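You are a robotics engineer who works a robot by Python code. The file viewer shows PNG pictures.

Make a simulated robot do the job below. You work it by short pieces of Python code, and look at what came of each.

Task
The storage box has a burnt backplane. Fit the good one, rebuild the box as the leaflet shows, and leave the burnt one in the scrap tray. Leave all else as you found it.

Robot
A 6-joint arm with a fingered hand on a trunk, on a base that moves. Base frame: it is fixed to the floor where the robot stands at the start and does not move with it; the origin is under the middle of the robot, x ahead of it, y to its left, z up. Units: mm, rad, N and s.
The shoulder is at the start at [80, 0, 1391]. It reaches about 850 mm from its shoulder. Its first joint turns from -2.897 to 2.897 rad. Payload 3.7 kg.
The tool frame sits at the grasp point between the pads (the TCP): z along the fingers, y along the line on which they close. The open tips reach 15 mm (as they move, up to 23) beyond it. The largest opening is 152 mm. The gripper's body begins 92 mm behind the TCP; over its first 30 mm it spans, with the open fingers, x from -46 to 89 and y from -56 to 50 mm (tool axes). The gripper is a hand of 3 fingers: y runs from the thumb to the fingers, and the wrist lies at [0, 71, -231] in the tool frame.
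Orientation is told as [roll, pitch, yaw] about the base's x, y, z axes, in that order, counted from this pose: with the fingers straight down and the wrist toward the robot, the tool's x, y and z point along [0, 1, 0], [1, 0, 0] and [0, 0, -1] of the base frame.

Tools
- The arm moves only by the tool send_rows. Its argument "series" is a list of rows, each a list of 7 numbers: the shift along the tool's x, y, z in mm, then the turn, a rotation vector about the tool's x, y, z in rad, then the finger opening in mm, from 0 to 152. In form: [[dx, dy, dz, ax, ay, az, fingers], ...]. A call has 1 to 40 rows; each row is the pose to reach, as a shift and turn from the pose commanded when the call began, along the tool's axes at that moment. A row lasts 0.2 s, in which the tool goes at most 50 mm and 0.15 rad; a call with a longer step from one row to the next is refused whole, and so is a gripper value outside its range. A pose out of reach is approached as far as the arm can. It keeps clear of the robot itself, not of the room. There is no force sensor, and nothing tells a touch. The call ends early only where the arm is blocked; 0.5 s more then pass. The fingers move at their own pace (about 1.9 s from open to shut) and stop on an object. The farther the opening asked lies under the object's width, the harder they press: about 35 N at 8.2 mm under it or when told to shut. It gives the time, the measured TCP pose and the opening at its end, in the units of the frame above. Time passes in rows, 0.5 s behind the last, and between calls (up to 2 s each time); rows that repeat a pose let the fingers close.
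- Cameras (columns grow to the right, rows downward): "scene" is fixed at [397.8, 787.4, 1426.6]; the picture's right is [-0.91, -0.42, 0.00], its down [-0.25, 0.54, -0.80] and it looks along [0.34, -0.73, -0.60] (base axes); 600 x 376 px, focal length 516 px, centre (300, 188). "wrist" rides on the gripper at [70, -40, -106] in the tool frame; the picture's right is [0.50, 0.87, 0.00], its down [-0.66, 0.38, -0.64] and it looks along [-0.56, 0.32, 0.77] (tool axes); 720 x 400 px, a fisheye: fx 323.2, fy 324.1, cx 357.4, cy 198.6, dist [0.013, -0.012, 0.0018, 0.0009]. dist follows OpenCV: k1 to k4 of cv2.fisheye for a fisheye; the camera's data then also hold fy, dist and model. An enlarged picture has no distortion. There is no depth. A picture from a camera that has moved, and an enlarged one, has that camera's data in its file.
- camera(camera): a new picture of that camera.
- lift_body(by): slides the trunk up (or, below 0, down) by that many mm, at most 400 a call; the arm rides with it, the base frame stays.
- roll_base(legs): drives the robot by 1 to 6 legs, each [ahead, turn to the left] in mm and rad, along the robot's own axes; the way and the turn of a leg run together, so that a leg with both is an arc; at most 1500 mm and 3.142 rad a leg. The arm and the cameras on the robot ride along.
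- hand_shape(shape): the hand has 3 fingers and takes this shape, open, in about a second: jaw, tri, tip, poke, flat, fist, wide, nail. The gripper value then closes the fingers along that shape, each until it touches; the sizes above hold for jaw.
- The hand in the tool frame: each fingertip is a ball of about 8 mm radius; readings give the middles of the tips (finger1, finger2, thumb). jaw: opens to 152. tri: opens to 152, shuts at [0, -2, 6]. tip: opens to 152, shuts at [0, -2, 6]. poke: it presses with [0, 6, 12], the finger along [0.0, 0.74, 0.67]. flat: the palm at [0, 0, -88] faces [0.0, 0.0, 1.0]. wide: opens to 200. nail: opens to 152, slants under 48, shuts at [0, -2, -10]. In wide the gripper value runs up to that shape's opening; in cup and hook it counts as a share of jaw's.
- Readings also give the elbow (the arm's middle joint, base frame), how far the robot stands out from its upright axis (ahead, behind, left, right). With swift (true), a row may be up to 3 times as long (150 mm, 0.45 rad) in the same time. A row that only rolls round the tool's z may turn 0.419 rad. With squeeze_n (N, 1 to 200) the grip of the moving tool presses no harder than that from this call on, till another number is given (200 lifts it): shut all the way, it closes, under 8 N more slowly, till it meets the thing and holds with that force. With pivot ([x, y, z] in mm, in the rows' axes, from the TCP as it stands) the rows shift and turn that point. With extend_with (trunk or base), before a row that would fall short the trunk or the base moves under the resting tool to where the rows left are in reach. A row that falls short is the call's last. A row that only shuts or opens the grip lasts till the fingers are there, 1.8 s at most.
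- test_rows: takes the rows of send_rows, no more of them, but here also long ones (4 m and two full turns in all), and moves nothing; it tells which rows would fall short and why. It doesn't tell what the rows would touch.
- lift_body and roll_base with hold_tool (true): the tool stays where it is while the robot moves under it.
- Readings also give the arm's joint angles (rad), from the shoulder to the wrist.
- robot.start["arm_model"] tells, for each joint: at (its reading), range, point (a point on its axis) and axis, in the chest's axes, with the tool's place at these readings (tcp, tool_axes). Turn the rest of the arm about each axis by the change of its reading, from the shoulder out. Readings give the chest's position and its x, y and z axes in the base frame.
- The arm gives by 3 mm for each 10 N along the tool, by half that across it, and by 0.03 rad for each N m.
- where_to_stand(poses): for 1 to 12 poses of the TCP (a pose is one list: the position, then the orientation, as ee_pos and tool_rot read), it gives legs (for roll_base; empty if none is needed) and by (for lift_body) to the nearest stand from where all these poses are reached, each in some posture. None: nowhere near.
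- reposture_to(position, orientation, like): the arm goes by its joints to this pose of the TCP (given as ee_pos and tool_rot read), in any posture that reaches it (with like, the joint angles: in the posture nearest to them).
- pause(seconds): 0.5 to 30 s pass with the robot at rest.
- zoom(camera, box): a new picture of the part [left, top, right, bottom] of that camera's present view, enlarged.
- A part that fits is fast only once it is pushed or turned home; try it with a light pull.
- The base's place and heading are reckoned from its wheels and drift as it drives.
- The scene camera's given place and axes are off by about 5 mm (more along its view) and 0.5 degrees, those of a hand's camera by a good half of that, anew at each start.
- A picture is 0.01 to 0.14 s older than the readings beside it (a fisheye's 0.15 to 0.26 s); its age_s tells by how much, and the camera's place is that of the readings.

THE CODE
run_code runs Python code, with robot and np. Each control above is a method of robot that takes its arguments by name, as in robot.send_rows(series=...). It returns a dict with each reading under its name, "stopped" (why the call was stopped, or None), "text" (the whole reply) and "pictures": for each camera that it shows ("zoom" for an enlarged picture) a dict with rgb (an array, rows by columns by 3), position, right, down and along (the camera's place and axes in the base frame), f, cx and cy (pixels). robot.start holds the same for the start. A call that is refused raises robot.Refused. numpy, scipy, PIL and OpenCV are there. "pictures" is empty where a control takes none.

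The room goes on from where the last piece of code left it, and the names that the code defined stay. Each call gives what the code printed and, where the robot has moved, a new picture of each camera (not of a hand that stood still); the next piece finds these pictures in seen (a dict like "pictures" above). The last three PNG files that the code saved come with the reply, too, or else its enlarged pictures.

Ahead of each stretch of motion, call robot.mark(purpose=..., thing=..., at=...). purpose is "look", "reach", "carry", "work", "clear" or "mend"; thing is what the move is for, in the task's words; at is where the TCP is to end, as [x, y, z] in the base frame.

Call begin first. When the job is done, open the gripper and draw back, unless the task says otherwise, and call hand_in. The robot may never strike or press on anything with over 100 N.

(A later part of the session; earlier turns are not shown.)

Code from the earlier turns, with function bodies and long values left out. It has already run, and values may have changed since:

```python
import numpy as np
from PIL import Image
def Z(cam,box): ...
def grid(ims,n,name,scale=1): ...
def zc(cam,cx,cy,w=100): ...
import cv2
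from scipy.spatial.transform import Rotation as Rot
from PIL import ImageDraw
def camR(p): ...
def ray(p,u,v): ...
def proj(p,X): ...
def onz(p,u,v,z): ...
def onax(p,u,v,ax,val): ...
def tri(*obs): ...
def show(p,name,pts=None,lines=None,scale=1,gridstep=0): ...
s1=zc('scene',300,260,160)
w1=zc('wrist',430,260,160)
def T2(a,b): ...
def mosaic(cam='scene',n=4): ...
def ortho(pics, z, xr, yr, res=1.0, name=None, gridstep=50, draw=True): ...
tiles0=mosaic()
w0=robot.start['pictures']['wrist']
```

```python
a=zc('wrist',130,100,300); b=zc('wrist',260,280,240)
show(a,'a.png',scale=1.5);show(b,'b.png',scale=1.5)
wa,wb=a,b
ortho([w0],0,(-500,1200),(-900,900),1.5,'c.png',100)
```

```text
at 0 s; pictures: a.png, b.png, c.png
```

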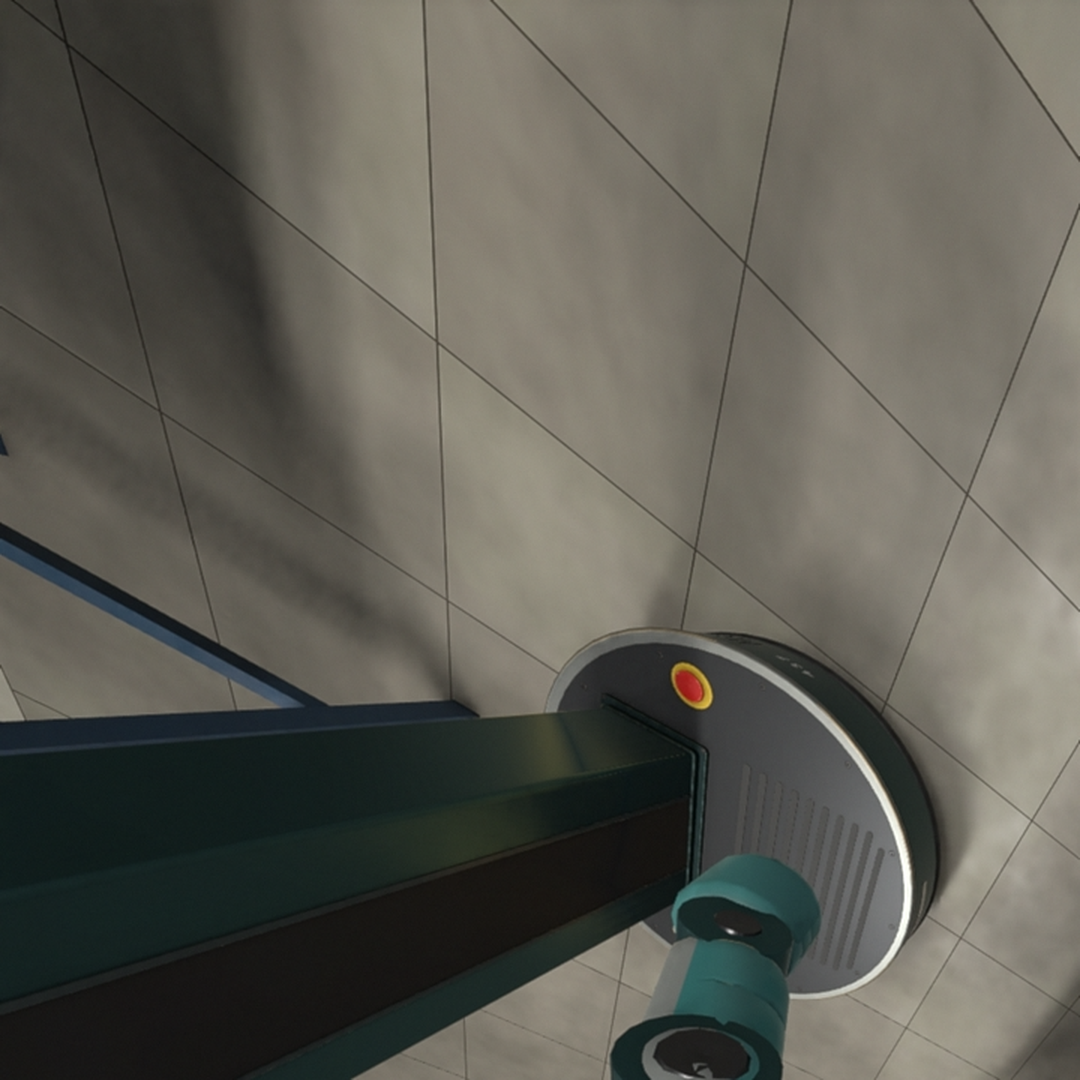

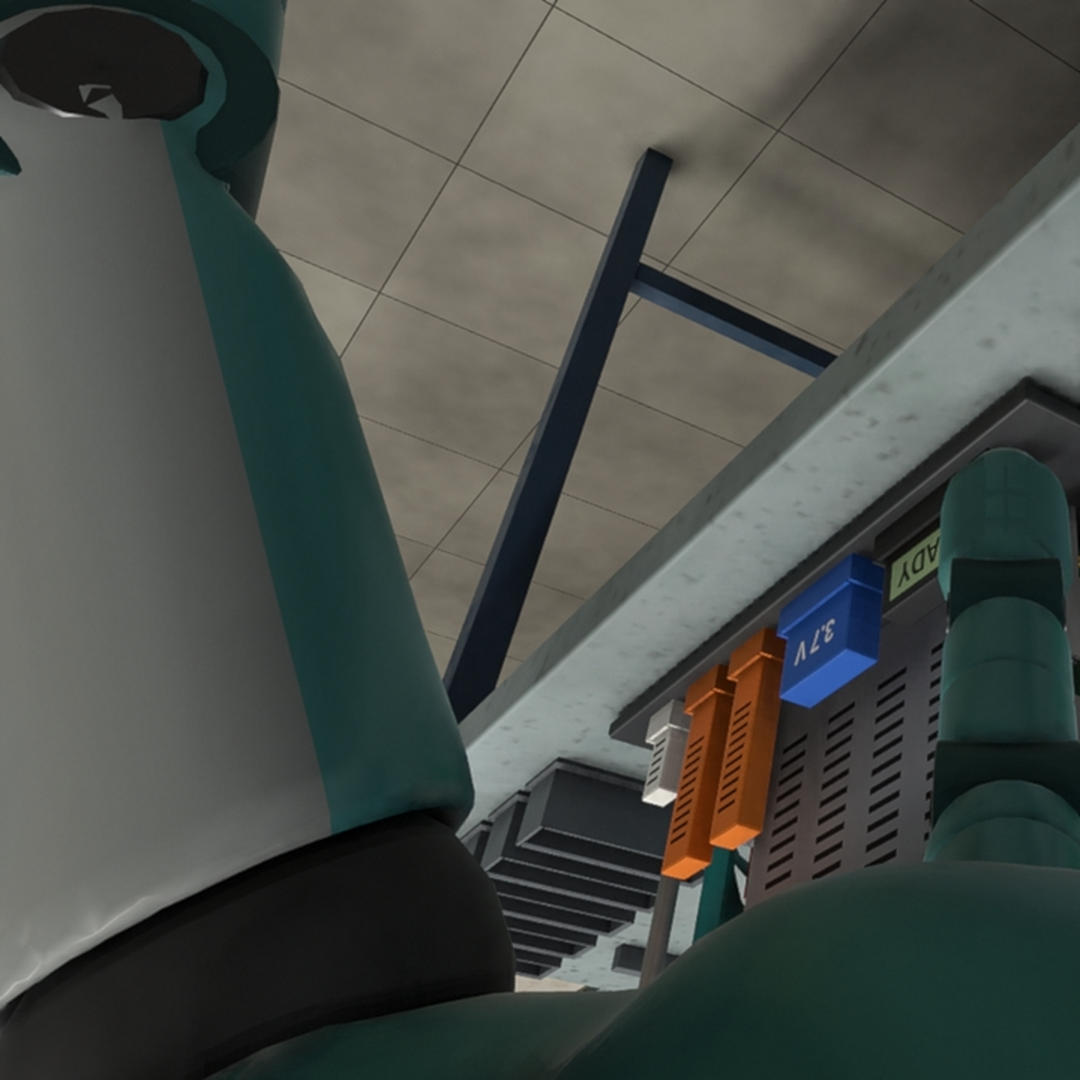

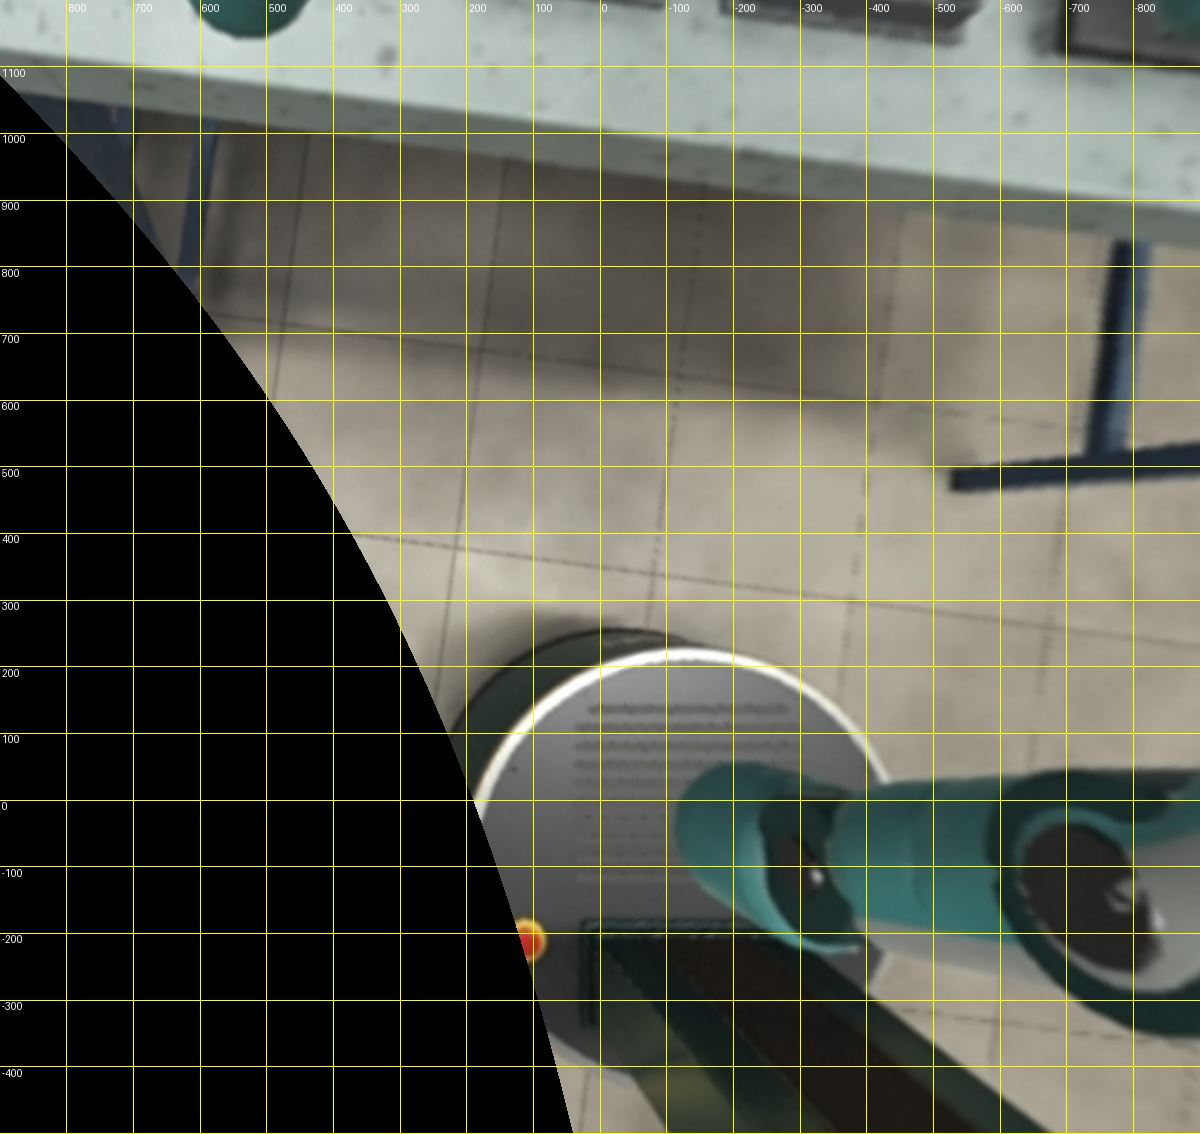

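```python
AM=robot.start['arm_model']
JA=np.array(AM['at']);JP=np.array(AM['point']);JX=np.array(AM['axis']);JR=np.array(AM['range'])
T0=np.eye(4);T0[:3,:3]=np.array(AM['tool_axes']).T;T0[:3,3]=AM['tcp']
R0=np.array([[0,1,0],[1,0,0],[0,0,-1.]]).T
def rpy2R(r): return Rot.from_euler('xyz',r).as_matrix()@R0
def R2rpy(R): return Rot.from_matrix(R@R0.T).as_euler('xyz')
def rod(a,t):
    K=np.array([[0,-a[2],a[1]],[a[2],0,-a[0]],[-a[1],a[0],0]]);return np.eye(3)+np.sin(t)*K+(1-np.cos(t))*K@K
ACT=[0,1,3,4,5,6]
def fk(q,full=False):
    R=np.eye(3);t=np.zeros(3);pts=[];axs=[]
    for i in ACT:
        a=JX[i]/np.linalg.norm(JX[i]);pts.append(R@JP[i]+t);axs.append(R@a)
        Ri=rod(a,q[i]-JA[i]);t=t+R@(JP[i]-Ri@JP[i]);R=R@Ri
    p=R@T0[:3,3]+t;Rt=R@T0[:3,:3]
    return (p,Rt,np.array(pts),np.array(axs)) if full else (p,Rt)
def ik(p,R,q0,it=60,clip=True):
    q=np.array(q0,float)
    for _ in range(it):
        pp,RR,pts,axs=fk(q,True)
        e=np.r_[(p-pp)/300,Rot.from_matrix(R@RR.T).as_rotvec()]
        if np.linalg.norm(e)<1e-4: break
        J=np.vstack([np.cross(axs,pp-pts).T/300,axs.T])
        dq=J.T@np.linalg.solve(J@J.T+1e-4*np.eye(6),e)
        dq*=min(1,0.4/np.abs(dq).max())
        q[ACT]+=dq
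        if clip: q=np.clip(q,JR[:,0],JR[:,1])
    pp,RR=fk(q)
    return q,np.linalg.norm(p-pp)+300*np.linalg.norm(Rot.from_matrix(R@RR.T).as_rotvec())
def margin(q): return np.minimum(q-JR[:,0],JR[:,1]-q)[ACT].min()
def tochest(p,R,stand):
    x,y,h,z=stand;Rz=rod([0,0,1],h);return Rz.T@(np.array(p,float)-[x,y,z]),Rz.T@R
rng=np.random.default_rng(0)
def allik(p,R,stand,n=14):
    pc,Rc=tochest(p,R,stand);S=[]
    for k in range(n):
        q0=rng.uniform(JR[:,0],JR[:,1]);q0[0]=-np.arctan2(pc[1],pc[0]-80);q0[1]=1;q0[3]=1
        q,e=ik(pc,Rc,q0,40)
        if e<0.5 and not any(np.abs(q-s).max()<0.05 for s in S): S.append(q)
    return S
stand=(300,0,0,1391)
for nm,p in [('nutL',(600,175,1050)),('drive',(660,20,1020)),('board',(660,20,880)),('wallhold',(905,385,1000)),('dhold',(560,-400,1000)),('tray',(860,-380,900))]:
    for yaw in (0,90,180,-90):
        S=allik(p,rpy2R([0,0,np.radians(yaw-7.4)]),stand)
        print(nm,yaw,[list(s[ACT].round(2)) for s in S].__repr__().replace('np.float64',''))
```

```text
nutL 0 []
nutL 90 []
nutL 180 []
nutL -90 []
drive 0 []
drive 90 []
drive 180 [[(-0.14), (0.01), (2.55), (-0.18), (-1.88), (-2.99)]]
drive -90 []
board 0 []
board 90 []
board 180 [[(-0.14), (-0.23), (2.17), (-0.18), (-1.26), (-2.88)]]
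board -90 [[(0.18), (-0.05), (1.99), (0.74), (-1.89), (1.78)]]
wallhold 0 []
wallhold 90 []
wallhold 180 []
wallhold -90 []
dhold 0 []
dhold 90 [[(1.05), (0.38), (1.9), (-0.4), (-1.68), (-2.66)]]
dhold 180 [[(1.3), (0.44), (1.79), (0.66), (-1.85), (2.29)]]
dhold -90 []
tray 0 []
tray 90 []
tray 180 []
tray -90 []
at 0 s; pictures: none, as the robot has not moved
```

```python
Z0=np.zeros(7)
print(fk(Z0,True)[2],fk(Z0,True)[3],fk(Z0)[0],fk(Z0)[1],sep='\n')
pz,Rz0,PZ,AZ=fk(Z0,True)
WT=Rz0.T@(PZ[4]-pz);print('wrist in tool',WT)
L1=np.linalg.norm(PZ[2]-PZ[1]);L2=np.linalg.norm(PZ[4]-PZ[2]);print(L1,L2)
```

```text
[[  80.     -0.2    98.3 ]
 [  79.99   -0.19    0.1 ]
 [ 115.04   -0.13 -341.2 ]
 [  79.98   -0.11 -424.94]
 [  79.97   -0.09 -602.88]
 [  79.95   -0.07 -672.86]]
[[ 0.  0. -1.]
 [-0. -1. -0.]
 [-0. -1. -0.]
 [ 0.  0. -1.]
 [-0. -1. -0.]
 [ 0.  0. -1.]]
[ 174.03   -0.1  -824.97]
[[ 0.    0.77  0.64]
 [ 1.   -0.    0.  ]
 [ 0.    0.64 -0.77]]
wrist in tool [   0.03   70.72 -230.59]
343.0976100179073 264.0150952800743
at 0 s; pictures: none, as the robot has not moved
```

```python
A1=np.arctan2(35.05,341.3);A2=np.arctan2(-35.07,261.68)
def aik(p,R,flip=None):
    # p,R in chest frame; returns list of (q,margin), also out of range
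    w=np.array(p)+R@WT-np.array([80,-0.15,0.1])
    r=np.hypot(w[0],w[1]);D=np.linalg.norm(w)
    c=(D*D-L1*L1-L2*L2)/(2*L1*L2)
    if abs(c)>1: return []
    e=np.arccos(c);q4=e+A1-A2
    q1=-np.arctan2(w[1],w[0])
    q2=np.arctan2(r,-w[2])-np.arctan2(L2*np.sin(e),L1+L2*np.cos(e))-A1
    R3=rod([0,0,-1],q1)@rod([0,-1,0],q2+q4)
    M=R3.T@R@Rz0.T   # = Rz(-q5) Ry(-q6) Rz(-q7)
    out=[]
    for s in (1,-1):
        b=s*np.arccos(np.clip(M[2,2],-1,1))
        a=np.arctan2(s*M[1,2],s*M[0,2]);g=np.arctan2(s*M[2,1],-s*M[2,0])
        q=np.array([q1,q2,0,q4,-a,-b,-g]);out.append((q,margin(q)))
    return out
def best(p,R,stand):
    S=aik(*tochest(p,R,stand))
    if not S: return None,-9
    return max(S,key=lambda s:s[1])
print(best([432.3,415.6,1030.4],rpy2R([0,0,0]),(0,0,0,1391)))
for dz in (280,350,430,500,600):
    print('shoulder above TCP',dz)
    for r in range(250,701,50):
        s=''
        for yaw in range(-180,181,10):
            q,m=best([80+r,0,-dz],rpy2R([0,0,np.radians(yaw)]),(0,0,0,0))
            s+='#' if m>0.08 else ('+' if m>0 else '.')
            if yaw%90==0: s+='|'
        print(r,s)
```

```text
(None, -9)
shoulder above TCP 280
250 .|.........|.........|.........|.........|
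300 .|.........|.........|.........|.........|
350 .|.........|.........|.........|.........|
400 .|.........|.........|.........|.........|
450 .|.+++.....|.........|.........|....+++..|
500 .|.####+...|.........|.........|..+####..|
550 .|+######+.|.........|.........|+######+.|
600 .|+########|.........|........#|#######+.|
650 .|+###.....|.........|.........|....###+.|
700 .|.........|.........|.........|.........|
shoulder above TCP 350
250 .|.........|.........|.........|.........|
300 .|.+.......|.........|.........|......+..|
350 .|.#++.....|.........|.........|....++#..|
400 .|.###+....|.........|.........|...+###..|
450 .|.####++..|.........|.........|.++####..|
500 .|+######+.|.........|.........|+######+.|
550 .|+########|+........|.......+#|#######+.|
600 .|+#######.|.........|.........|#######+.|
650 .|###......|.........|.........|.....###.|
700 .|.........|.........|.........|.........|
shoulder above TCP 430
250 .|+####+...|.........|.........|..+####+.|
300 .|+#####...|.........|.........|..#####+.|
350 .|+#####+..|.........|.........|.+#####+.|
400 .|+######+.|.........|.........|+######+.|
450 .|+#######+|.........|........+|#######+.|
500 .|+########|+........|.......+#|#######+.|
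550 .|+########|#........|.......##|#######+.|
600 .|######...|.........|.........|..######.|
650 .|.........|.........|.........|.........|
700 .|.........|.........|.........|.........|
shoulder above TCP 500
250 .|#######+.|.........|.........|+#######.|
300 .|+#######.|.........|.........|#######+.|
350 .|+#######+|.........|........+|#######+.|
400 .|+########|+........|.......+#|#######+.|
450 .|+########|#+.......|......+##|#######+.|
500 .|+########|###......|.....####|#######+.|
550 .|########.|.........|.........|########.|
600 .|###......|.........|.........|.....###.|
650 .|.........|.........|.........|.........|
700 .|.........|.........|.........|.........|
shoulder above TCP 600
250 .|#########|#+.......|......+##|########.|
300 .|#########|##+......|.....+###|########.|
350 .|#########|##++.....|....++###|########.|
400 .|#########|######+++|++#######|########.|
450 .|#########|##.......|......###|########.|
500 .|#######..|.........|.........|.#######.|
550 .|#........|.........|.........|.......#.|
600 .|.........|.........|.........|.........|
650 .|.........|.........|.........|.........|
700 .|.........|.........|.........|.........|
at 0 s; pictures: none, as the robot has not moved
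```

```python
s2=zc('scene',330,135,130); s3=zc('scene',320,205,130)
show(s2,'a.png',scale=2);show(s3,'b.png',scale=2)
print(T2((887,155),(224,612)))
```

```text
(array([608.4, 189.2, 869.7]), [0.7, 0.7])
at 0 s; pictures: a.png, b.png
```

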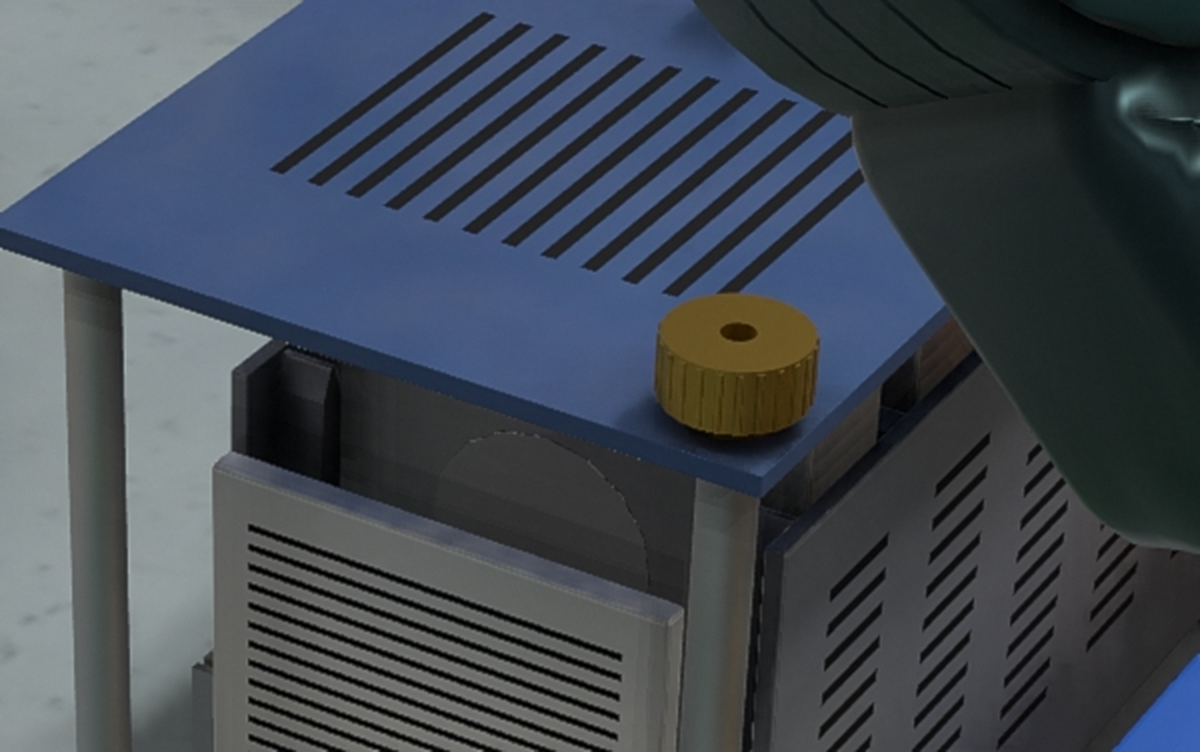

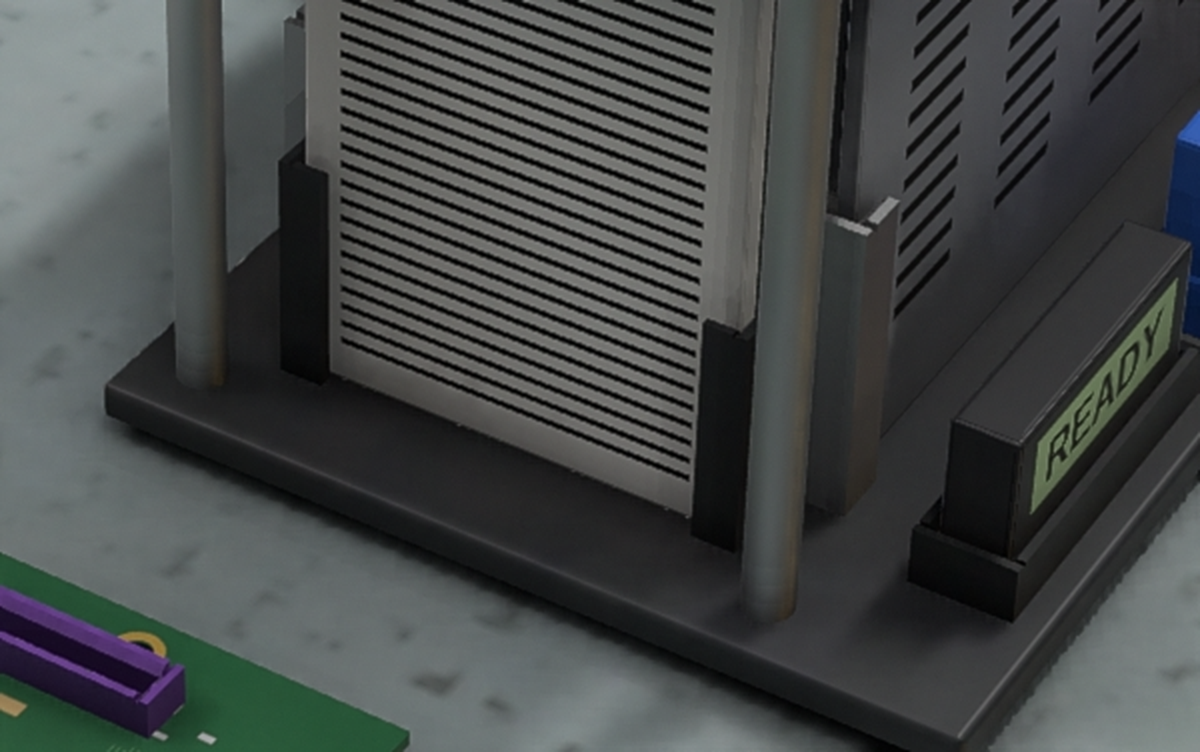

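```python
pb=onz(s3,768/2,607/2,869);print('post FL',pb, 'post BL',onz(s3,201/2,377/2,869))
n=onax(s2,738/2,331/2,1,pb[1]);print('nut top',n)
print('nut dia',np.linalg.norm(onz(s2,657/2,331/2,n[2])-onz(s2,819/2,335/2,n[2])))
for z in (1040,1045,1050):print(z,onz(s2,763/2,477/2,z),onz(s2,-5/2,217/2,z))
print(onz(s3,105/2,385/2,869),onz(s3,968/2,738/2,869))
YAW=np.radians(-7.4)
UH=np.array([np.cos(YAW),np.sin(YAW),0]);VH=np.array([-np.sin(YAW),np.cos(YAW),0])
for nm,p in [('filter top',(213,466)),]:
    print(onax(s2,p[0]/2,p[1]/2,1,160))
```

```text
post FL [609.08 188.39 869.  ] post BL [729.16 172.93 869.  ]
nut top [ 607.78  188.39 1056.49]
nut dia 24.64729025655575
1040 [ 597.98  200.91 1040.  ] [ 741.98  179.07 1040.  ]
1045 [ 595.39  208.49 1045.  ] [ 737.53  186.94 1045.  ]
1050 [ 592.8   216.08 1050.  ] [ 733.08  194.81 1050.  ]
[744.31 182.64 869.  ] [565.73 205.29 869.  ]
[711.91 160.   988.72]
at 0 s; pictures: none, as the robot has not moved
```

```python
from scipy.spatial.transform import Slerp
S={'r':robot.start}
LOG=[]
def meas(r=None):
    r=r or S['r'];return np.array(r['ee_pos'],float),rpy2R(r['tool_rot'])
S['cmd']=(np.array([432.0,415.4,1030.6]),rpy2R([0,0,0]));S['g']=152.
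def Ry(deg): return rpy2R([0,0,np.radians(deg)])
def yawof(R): return np.degrees(R2rpy(R)[2])
def stand_now():
    r=S['r'];c=r['chest position'];return (c[0],c[1],np.arctan2(r['chest axes'][0][1],r['chest axes'][0][0]),c[2])
def plan(wps,v=40,w=0.12,blend=0,start=None,ease=True):
    """wps: list of (p,R,g); None keeps the last. Returns absolute rows along a blended path."""
    p,R=start or S['cmd'];g=S['g'];K=[(p,R,g)]
    for a in wps:
        a=list(a)+[None]*(3-len(a))
        p=p if a[0] is None else np.array(a[0],float)
        R=R if a[1] is None else (Ry(a[1]) if np.isscalar(a[1]) else a[1])
        g=g if a[2] is None else a[2];K.append((p,R,g))
    dur=[max(np.linalg.norm(b[0]-a[0])/v,np.linalg.norm(Rot.from_matrix(a[1].T@b[1]).as_rotvec())/w,abs(b[2]-a[2])/16,1e-3) for a,b in zip(K,K[1:])]
    t=np.r_[0,np.cumsum(dur)];T=t[-1]
    sl=Slerp(t,Rot.from_matrix([k[1] for k in K]));P=np.array([k[0] for k in K]);G=[k[2] for k in K]
    if ease and T>1.5:
        n=int(np.ceil(T+1));wts=np.ones(n);wts[0]=0.5;wts[-1]=0.4
        if n>5: n+=1;wts=np.ones(n);wts[0]=0.45;wts[1]=0.85;wts[-1]=0.3;wts[-2]=0.7
    else: n=int(np.ceil(T));wts=np.ones(n)
    ts=np.minimum(np.cumsum(wts)/wts.sum()*T,T);out=[]
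    for x in ts:
        b=min(blend,x,T-x);xx=np.clip(x+np.linspace(-b,b,9),0,T)
        out.append((np.array([np.interp(xx,t,P[:,i]).mean() for i in range(3)]),sl(xx).mean().as_matrix(),float(np.interp(x,t,G))))
    return out
def torows(A):
    p0,Rc=S['cmd']
    return [[float(x) for x in np.r_[Rc.T@(p-p0),Rot.from_matrix(Rc.T@R).as_rotvec(),g]] for p,R,g in A]
def check(A,stand=None,verbose=True):
    stand=stand or stand_now();ms=[];qs=[]
    for p,R,g in A:
        q,m=best(p,R,stand);ms.append(m);qs.append(q)
    if verbose: print('rows',len(A),'margins',np.round(ms,2))
    return qs,ms
def report(r):
    S['r']=r;p,R=meas(r);pc,Rc=S['cmd']
    LOG.append((r['t'],p,R,pc.copy(),Rc.copy(),r['joint angles']))
    print('t',r['t'],'stop',r['stopped'],'pos',p,'rpy',np.degrees(r['tool_rot']),'err',p-pc,np.degrees(Rot.from_matrix(R@Rc.T).as_rotvec()),'gap',r['finger_gap'])
    print('  tips',r['fingertips'],'q',r['joint angles'],'chest',r['chest position'])
def send(A,**kw):
    for i in range(0,len(A),40):
        B=A[i:i+40]
        r=robot.send_rows(series=torows(B),**kw)
        S['cmd']=(B[-1][0].copy(),B[-1][1].copy());S['g']=B[-1][2]
        report(r)
        if r['stopped']: print(r['text']);break
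    return r
def go(wps,v=40,w=0.12,blend=0,**kw): return send(plan(wps,v,w,blend),**kw)
def mark(purpose,thing,at): robot.mark(purpose=purpose,thing=thing,at=[float(x) for x in at])
NL=np.array([608.,188.4,1056.5])
st=(S['cmd'][0]+[0,0,88],S['cmd'][1])
A=plan([([470,370,1135],-25,152),([600,200,1140],-80,152)],start=st,blend=1.5)
check(A,(0,0,0,1479))
A=plan([([470,370,1110],-25,152),([540,290,1110],-60,152),([600,200,1130],-80,152)],start=st,blend=1.5)
check(A,(0,0,0,1479))
print(robot.test_rows(series=torows(plan([([600,200,1130],-80,152)])))['text'])
```

```text
rows 14 margins [-0.06 -0.1  -0.11 -0.1  -0.09 -0.08 -0.05 -0.03  0.01  0.04  0.08  0.13  0.16  0.17]
rows 14 margins [-0.05 -0.07 -0.07 -0.05 -0.03 -0.    0.02  0.06  0.09  0.12  0.14  0.17  0.19  0.2 ]
would fall short: row 2, 3, 4, 5, 6, 7, 8, 9, 10, 11, 12, 13, 14 (row 2: joint 3 at its end (1 is at the shoulder); short by 20.0 mm and 0.105 rad; another posture of the arm reaches the last pose; with extend_with the robot looks for a place from which the rows are in reach)
fingertips at the last pose, as now bent (base frame): [[679.0, 171.0, 1124.0], [535.0, 146.0, 1124.0], [585.0, 283.0, 1124.0]]
at 0 s; pictures: scene, wrist
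```

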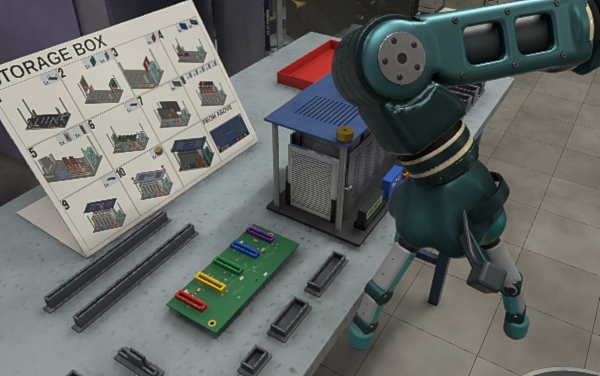

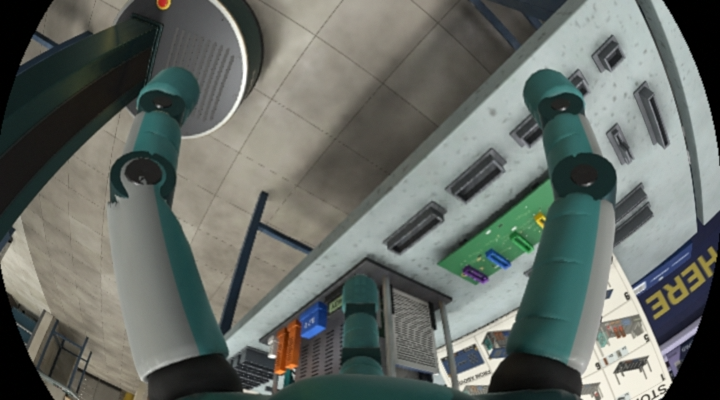

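```python
def fkw(q,stand):
    x,y,h,z=stand;Rz=rod([0,0,1],h);p,R=fk(q);return Rz@p+[x,y,z],Rz@R
def resample(P,v=40,w=0.12):
    d=[max(np.linalg.norm(b[0]-a[0])/v,np.linalg.norm(Rot.from_matrix(a[1].T@b[1]).as_rotvec())/w,1e-6) for a,b in zip(P,P[1:])]
    t=np.r_[0,np.cumsum(d)];T=t[-1];n=int(np.ceil(T+1))+1
    wts=np.ones(n);wts[0]=0.45;wts[-1]=0.3
    if n>4: wts[1]=0.85;wts[-2]=0.7
    ts=np.minimum(np.cumsum(wts)/wts.sum()*T,T)
    sl=Slerp(t,Rot.from_matrix([k[1] for k in P]));X=np.array([k[0] for k in P]);G=[k[2] for k in P]
    return [(np.array([np.interp(x,t,X[:,i]) for i in range(3)]),sl(x).as_matrix(),float(np.interp(x,t,G))) for x in ts]
def planq(p,R,g,q0=None,stand=None,v=40,w=0.12,start=None):
    stand=stand or stand_now();R=Ry(R) if np.isscalar(R) else R;p=np.array(p,float)
    q0=np.array(S['r']['joint angles']) if q0 is None else q0
    q1,m=best(p,R,stand);assert m>0,m
    ps,Rs=start or S['cmd'];pa,Ra=fkw(q0,stand);pb,Rb=fkw(q1,stand);P=[]
    for s in np.linspace(0,1,80):
        pp,RR=fkw(q0+(q1-q0)*s,stand)
        dr=(1-s)*Rot.from_matrix(Rs@Ra.T).as_rotvec()+s*Rot.from_matrix(R@Rb.T).as_rotvec()
        P.append((pp+(1-s)*(ps-pa)+s*(p-pb),Rot.from_rotvec(dr).as_matrix()@RR,S['g']+(g-S['g'])*s))
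    return resample(P,v,w)
def lift(by,**kw):
    r=robot.lift_body(by=by,**kw)
    if not kw.get('hold_tool'): S['cmd']=(S['cmd'][0]+[0,0,by],S['cmd'][1])
    report(r);return r
A=planq([585,215,1135],-75,152,stand=(0,0,0,1478),start=(S['cmd'][0]+[0,0,86],S['cmd'][1]))
for p,R,g in A: print(p,np.degrees(R2rpy(R)))
check(A,(0,0,0,1478))
if min(a[0][2] for a in A)>1085:
    mark('reach','near lid nut',[585,215,1135])
    lift(86)
    send(planq([585,215,1135],-75,152))
```

```text
[ 442.14  409.81 1116.4 ] [-0.13 -0.55 -2.95]
[ 460.49  398.38 1116.27] [-0.3  -1.49 -8.55]
[ 480.67  383.63 1116.52] [ -0.36  -2.4  -15.16]
[ 499.24  367.62 1117.16] [ -0.31  -3.09 -21.81]
[ 516.13  350.52 1118.18] [ -0.19  -3.54 -28.48]
[ 531.28  332.51 1119.55] [ -0.02  -3.75 -35.16]
[ 544.67  313.78 1121.27] [  0.16  -3.72 -41.85]
[ 556.27  294.48 1123.31] [  0.32  -3.44 -48.53]
[ 566.09  274.8  1125.7 ] [  0.41  -2.91 -55.2 ]
[ 574.13  254.89 1128.43] [  0.41  -2.16 -61.83]
[ 580.43  234.91 1131.52] [  0.29  -1.18 -68.44]
[ 583.81  220.96 1133.91] [  0.1   -0.38 -73.03]
[ 585.  215. 1135.] [  0.   0. -75.]
rows 13 margins [0.02 0.02 0.03 0.04 0.05 0.06 0.07 0.09 0.1  0.11 0.12 0.13 0.13]
t 1.6 stop None pos [ 432.   415.9 1115.9] rpy [ 0.06  0.   -0.06] err [ 0.   0.5 -0.7] [ 0.06 -0.   -0.06] gap 151.9
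  tips [[72.8, 42.3, 5.9], [-72.8, 41.2, 6.1], [-0.5, -84.4, 6.3]] q [-0.777, 1.222, 0.0, 0.305, 0.52, -2.009, 0.885] chest [0.1, 0.4, 1476.2]
t 4.6 stop None pos [ 585.4  216.  1135. ] rpy [ -0.17   0.   -75.11] err [0.4 1.  0. ] [-0.04  0.17 -0.11] gap 151.9
  tips [[72.8, 42.3, 5.9], [-72.8, 41.2, 6.1], [-0.5, -84.4, 6.3]] q [-0.274, 0.908, 0.0, 1.068, 0.738, -1.871, 1.854] chest [0.2, 0.2, 1476.2]
at 5 s; pictures: scene, wrist
```

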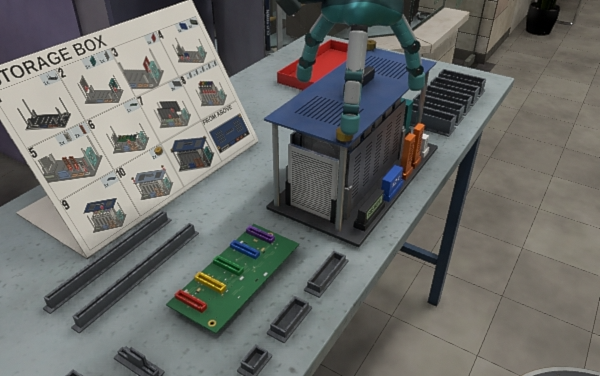

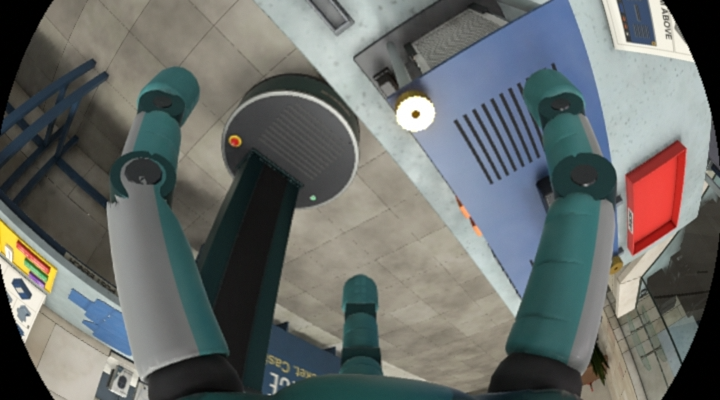

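```python
V={}
def keep(name,p):
    p=dict(p);p['tcp']=meas();p['cmd']=(S['cmd'][0].copy(),S['cmd'][1].copy());p['stand']=S.get('stand',0);V[name]=p;return p
def wz(name,cx,cy,w=120): return keep(name,zc('wrist',cx,cy,w))
def sz(name,cx,cy,w=100): return keep(name,zc('scene',cx,cy,w))
keep('w1full',seen['wrist'])
for k in ('position','right','down','along'): print(k,seen['wrist'][k].tolist())
tiles1=mosaic()
show(sz('s_hold',445,100,110),'a.png',scale=2)
show(sz('s_lid',370,75,150),'b.png',scale=2)
show(wz('w1nut',430,90,200),'c.png',scale=1.5)
```

```text
position [643.2, 271.1, 1241.1]
right [0.7044, -0.7098, -0.0017]
down [-0.5414, -0.5388, 0.6455]
along [-0.4591, -0.4538, -0.7638]
at 5 s; pictures: a.png, b.png, c.png
```

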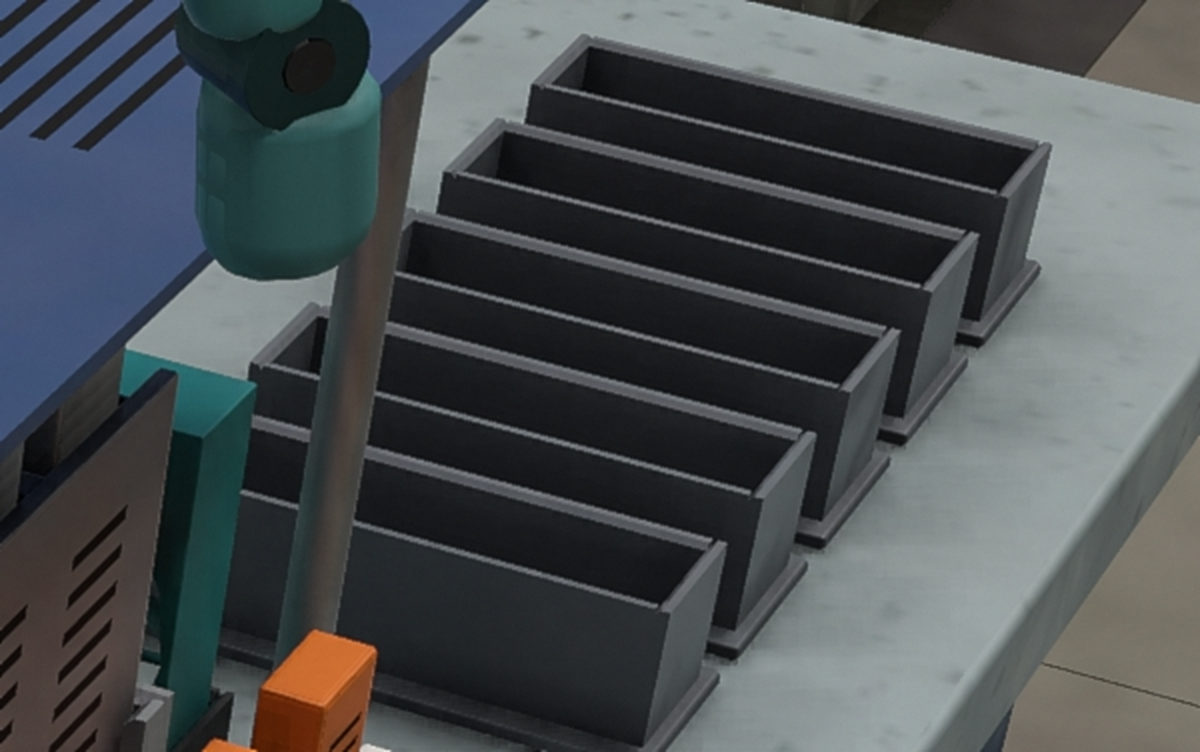

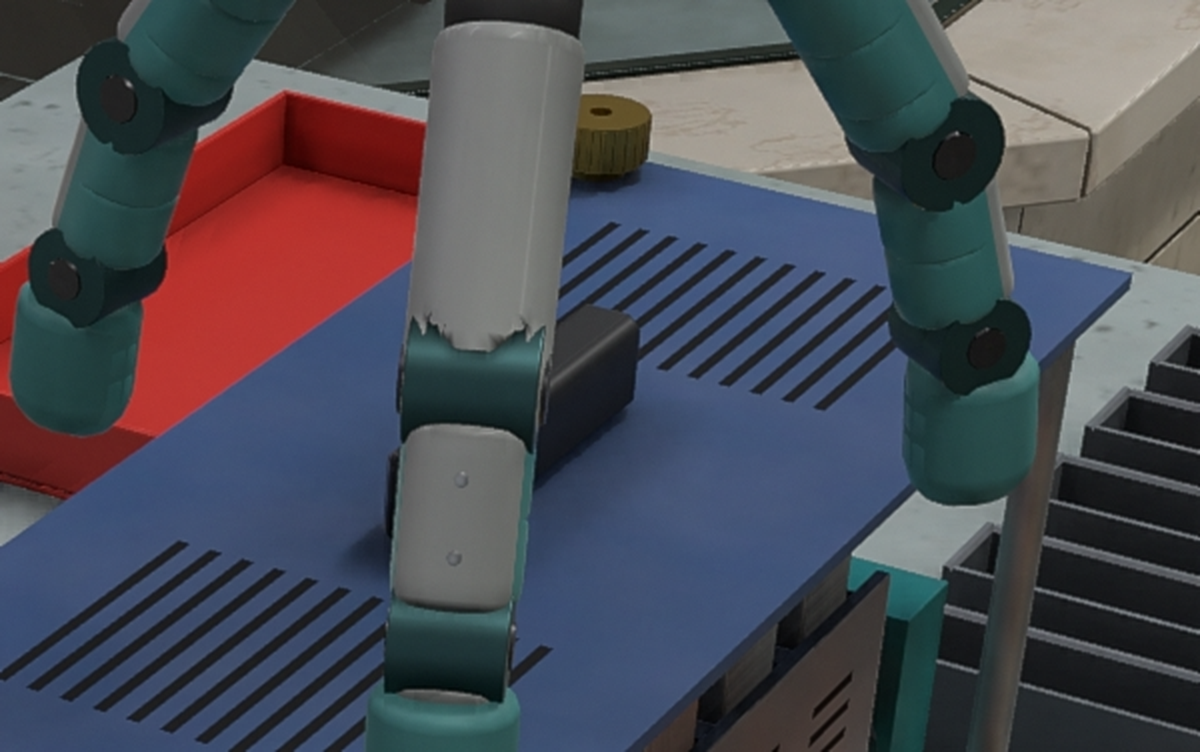

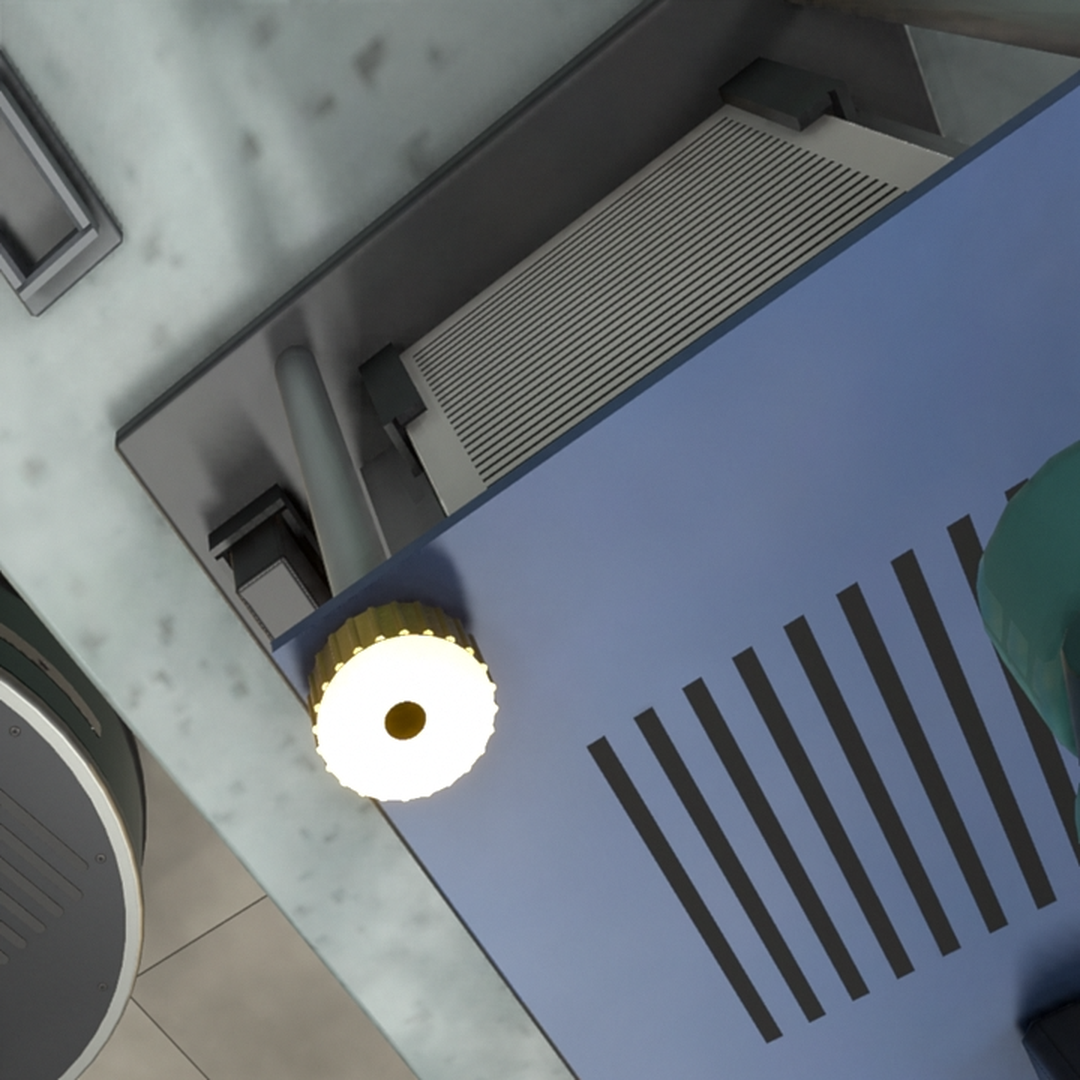

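```python
print('nutL',tri((s2,738/2,331/2),(V['w1nut'],405/1.5,720/1.5)))
print('lid FL top',tri((s2,763/2,477/2),(V['w1nut'],276/1.5,651/1.5)))
print('slot0',tri((s2,667/2,292/2),(V['w1nut'],605/1.5,737/1.5)))
print('plate',tri((s1,1043/2,260/2),(V['w1nut'],119/1.5,446/1.5)))
print('holder',tri((s1,965/2,379/2),(V['w1nut'],36/1.5,315/1.5)))
print('nutR',onz(V['s_lid'],601/2,111/2,1056.5),'lid FR',onz(V['s_lid'],1131/2,274/2,1042))
h=V['s_hold']
for b,t in [((981,337),(1003,197)),((905,434),(930,292)),((825,538),(845,391)),((738,648),(760,498))]:
    pb=onz(h,b[0]/2,b[1]/2,858);print(pb,onax(h,t[0]/2,t[1]/2,1,pb[1]-4))
for t in [(1052,144),(585,35),(533,85),(1003,197),(727,543),(666,612)]: print(onz(h,t[0]/2,t[1]/2,900))
show(wz('w1tray',650,190,140),'a.png',scale=1.5)
ortho(tiles1,857,(400,1200),(-800,800),1.0,'b.png',100)
ortho([seen['wrist']],857,(400,1200),(-800,800),1.0,'c.png',100)
```

```text
nutL (array([ 608.1,  184.1, 1054.7]), [1.3, 1.3])
lid FL top (array([ 598.2,  197.8, 1038.6]), [0.9, 0.9])
slot0 (array([ 627. ,  158.5, 1044.8]), [3.8, 3.8])
plate (array([566.8, 200.9, 864.8]), [1.5, 1.5])
holder (array([571.9, 233.7, 856.8]), [1.1, 1.1])
nutR [ 684.22 -144.8  1056.5 ] lid FR [ 551.83 -136.82 1042.  ]
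[ 482.98 -420.1   858.  ] [ 485.35 -424.1   889.4 ]
[ 489.99 -366.45  858.  ] [ 491.66 -370.45  889.3 ]
[ 496.78 -312.46  858.  ] [ 499.45 -316.46  889.51]
[ 503.97 -258.61  858.  ] [ 506.14 -262.61  889.54]
[ 478.38 -431.87  900.  ]
[ 583.37 -446.26  900.  ]
[ 587.89 -414.47  900.  ]
[ 483.62 -400.2   900.  ]
[ 506.19 -221.21  900.  ]
[ 511.18 -189.29  900.  ]
at 5 s; pictures: a.png, b.png, c.png
```

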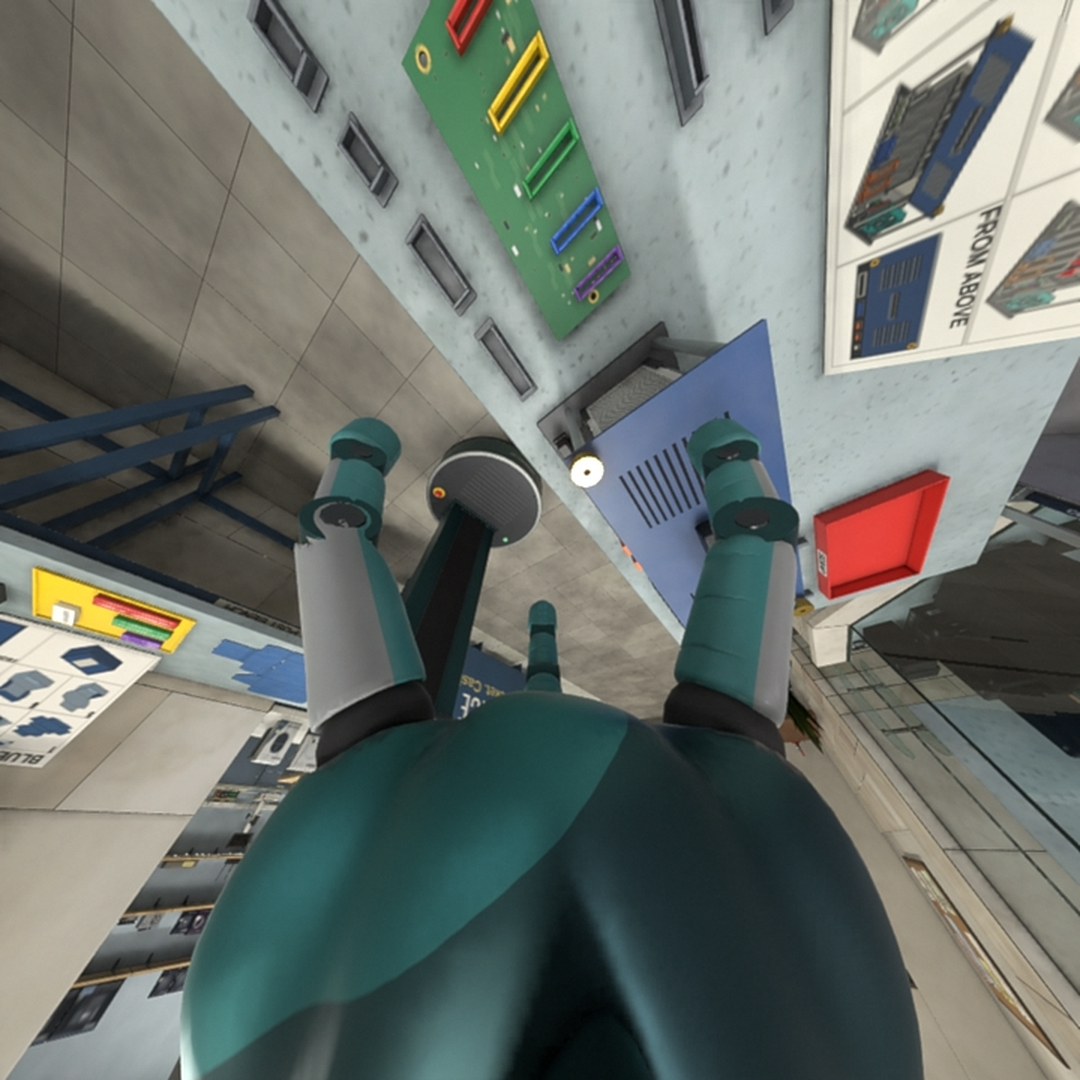

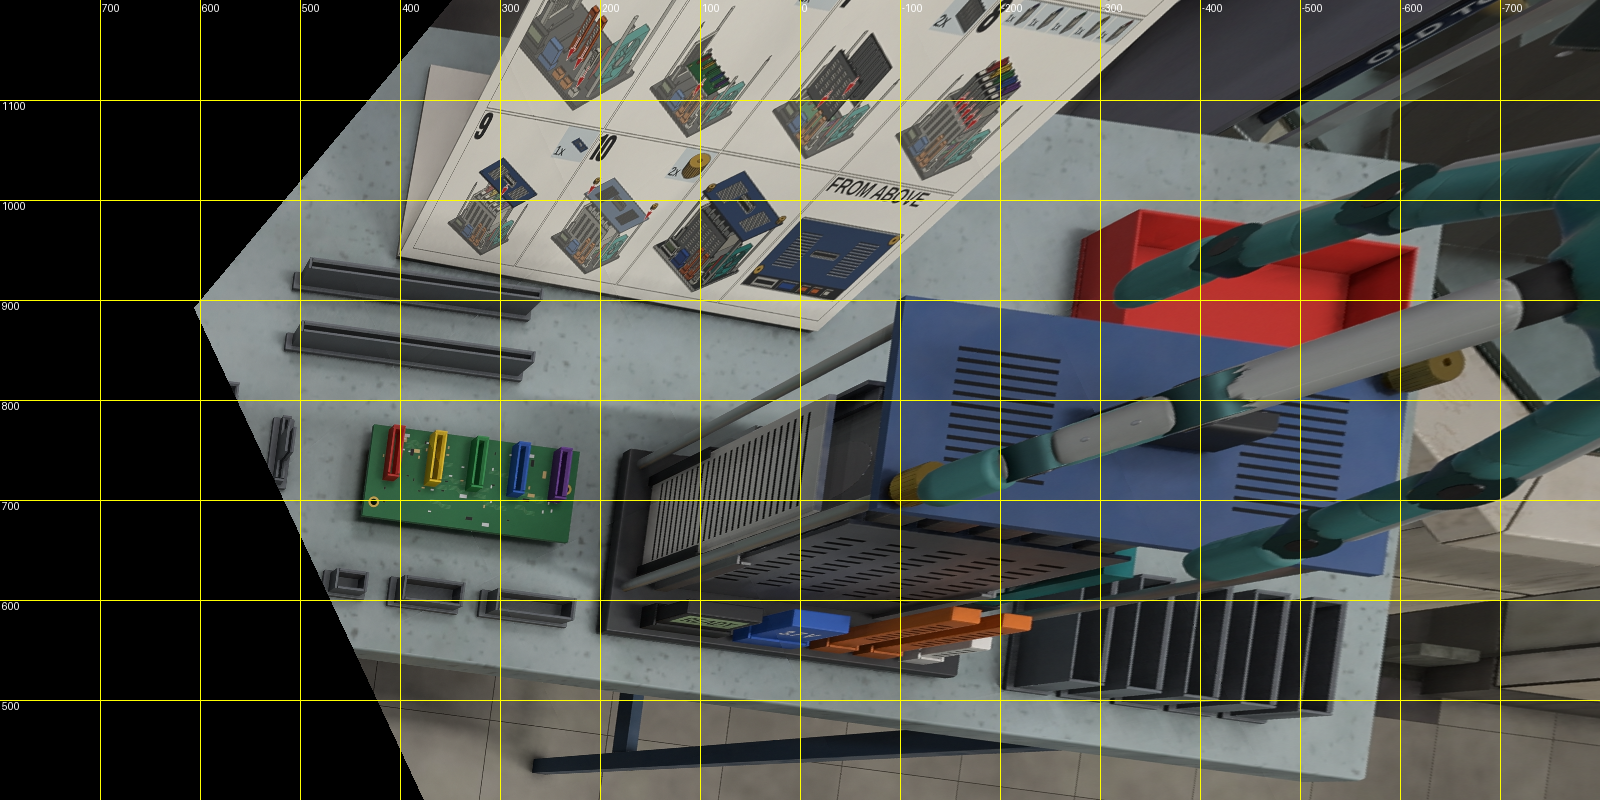

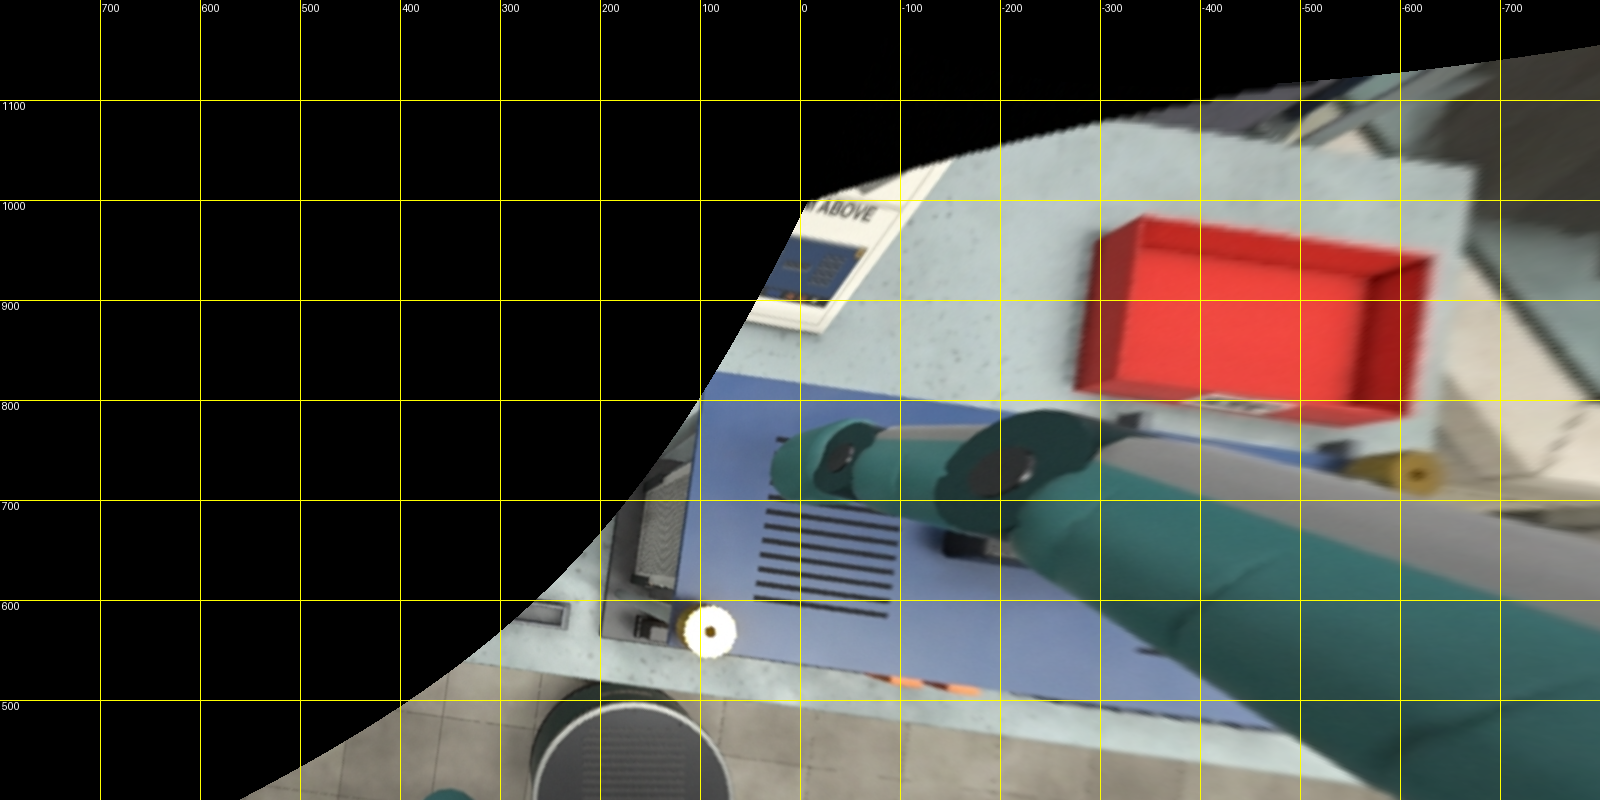

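```python
a=wz('w1b',615,215,70);b=wz('w1c',560,190,80)
print(a['f'],b['f'])
grid([a,b],2,'a.png')
grid([zc('scene',400,180,100),zc('scene',400,130,100),zc('scene',300,75,100),zc('scene',250,190,100)],2,'b.png',1.3)
```

```text
1587.8 1882.6
at 5 s; pictures: a.png, b.png
```

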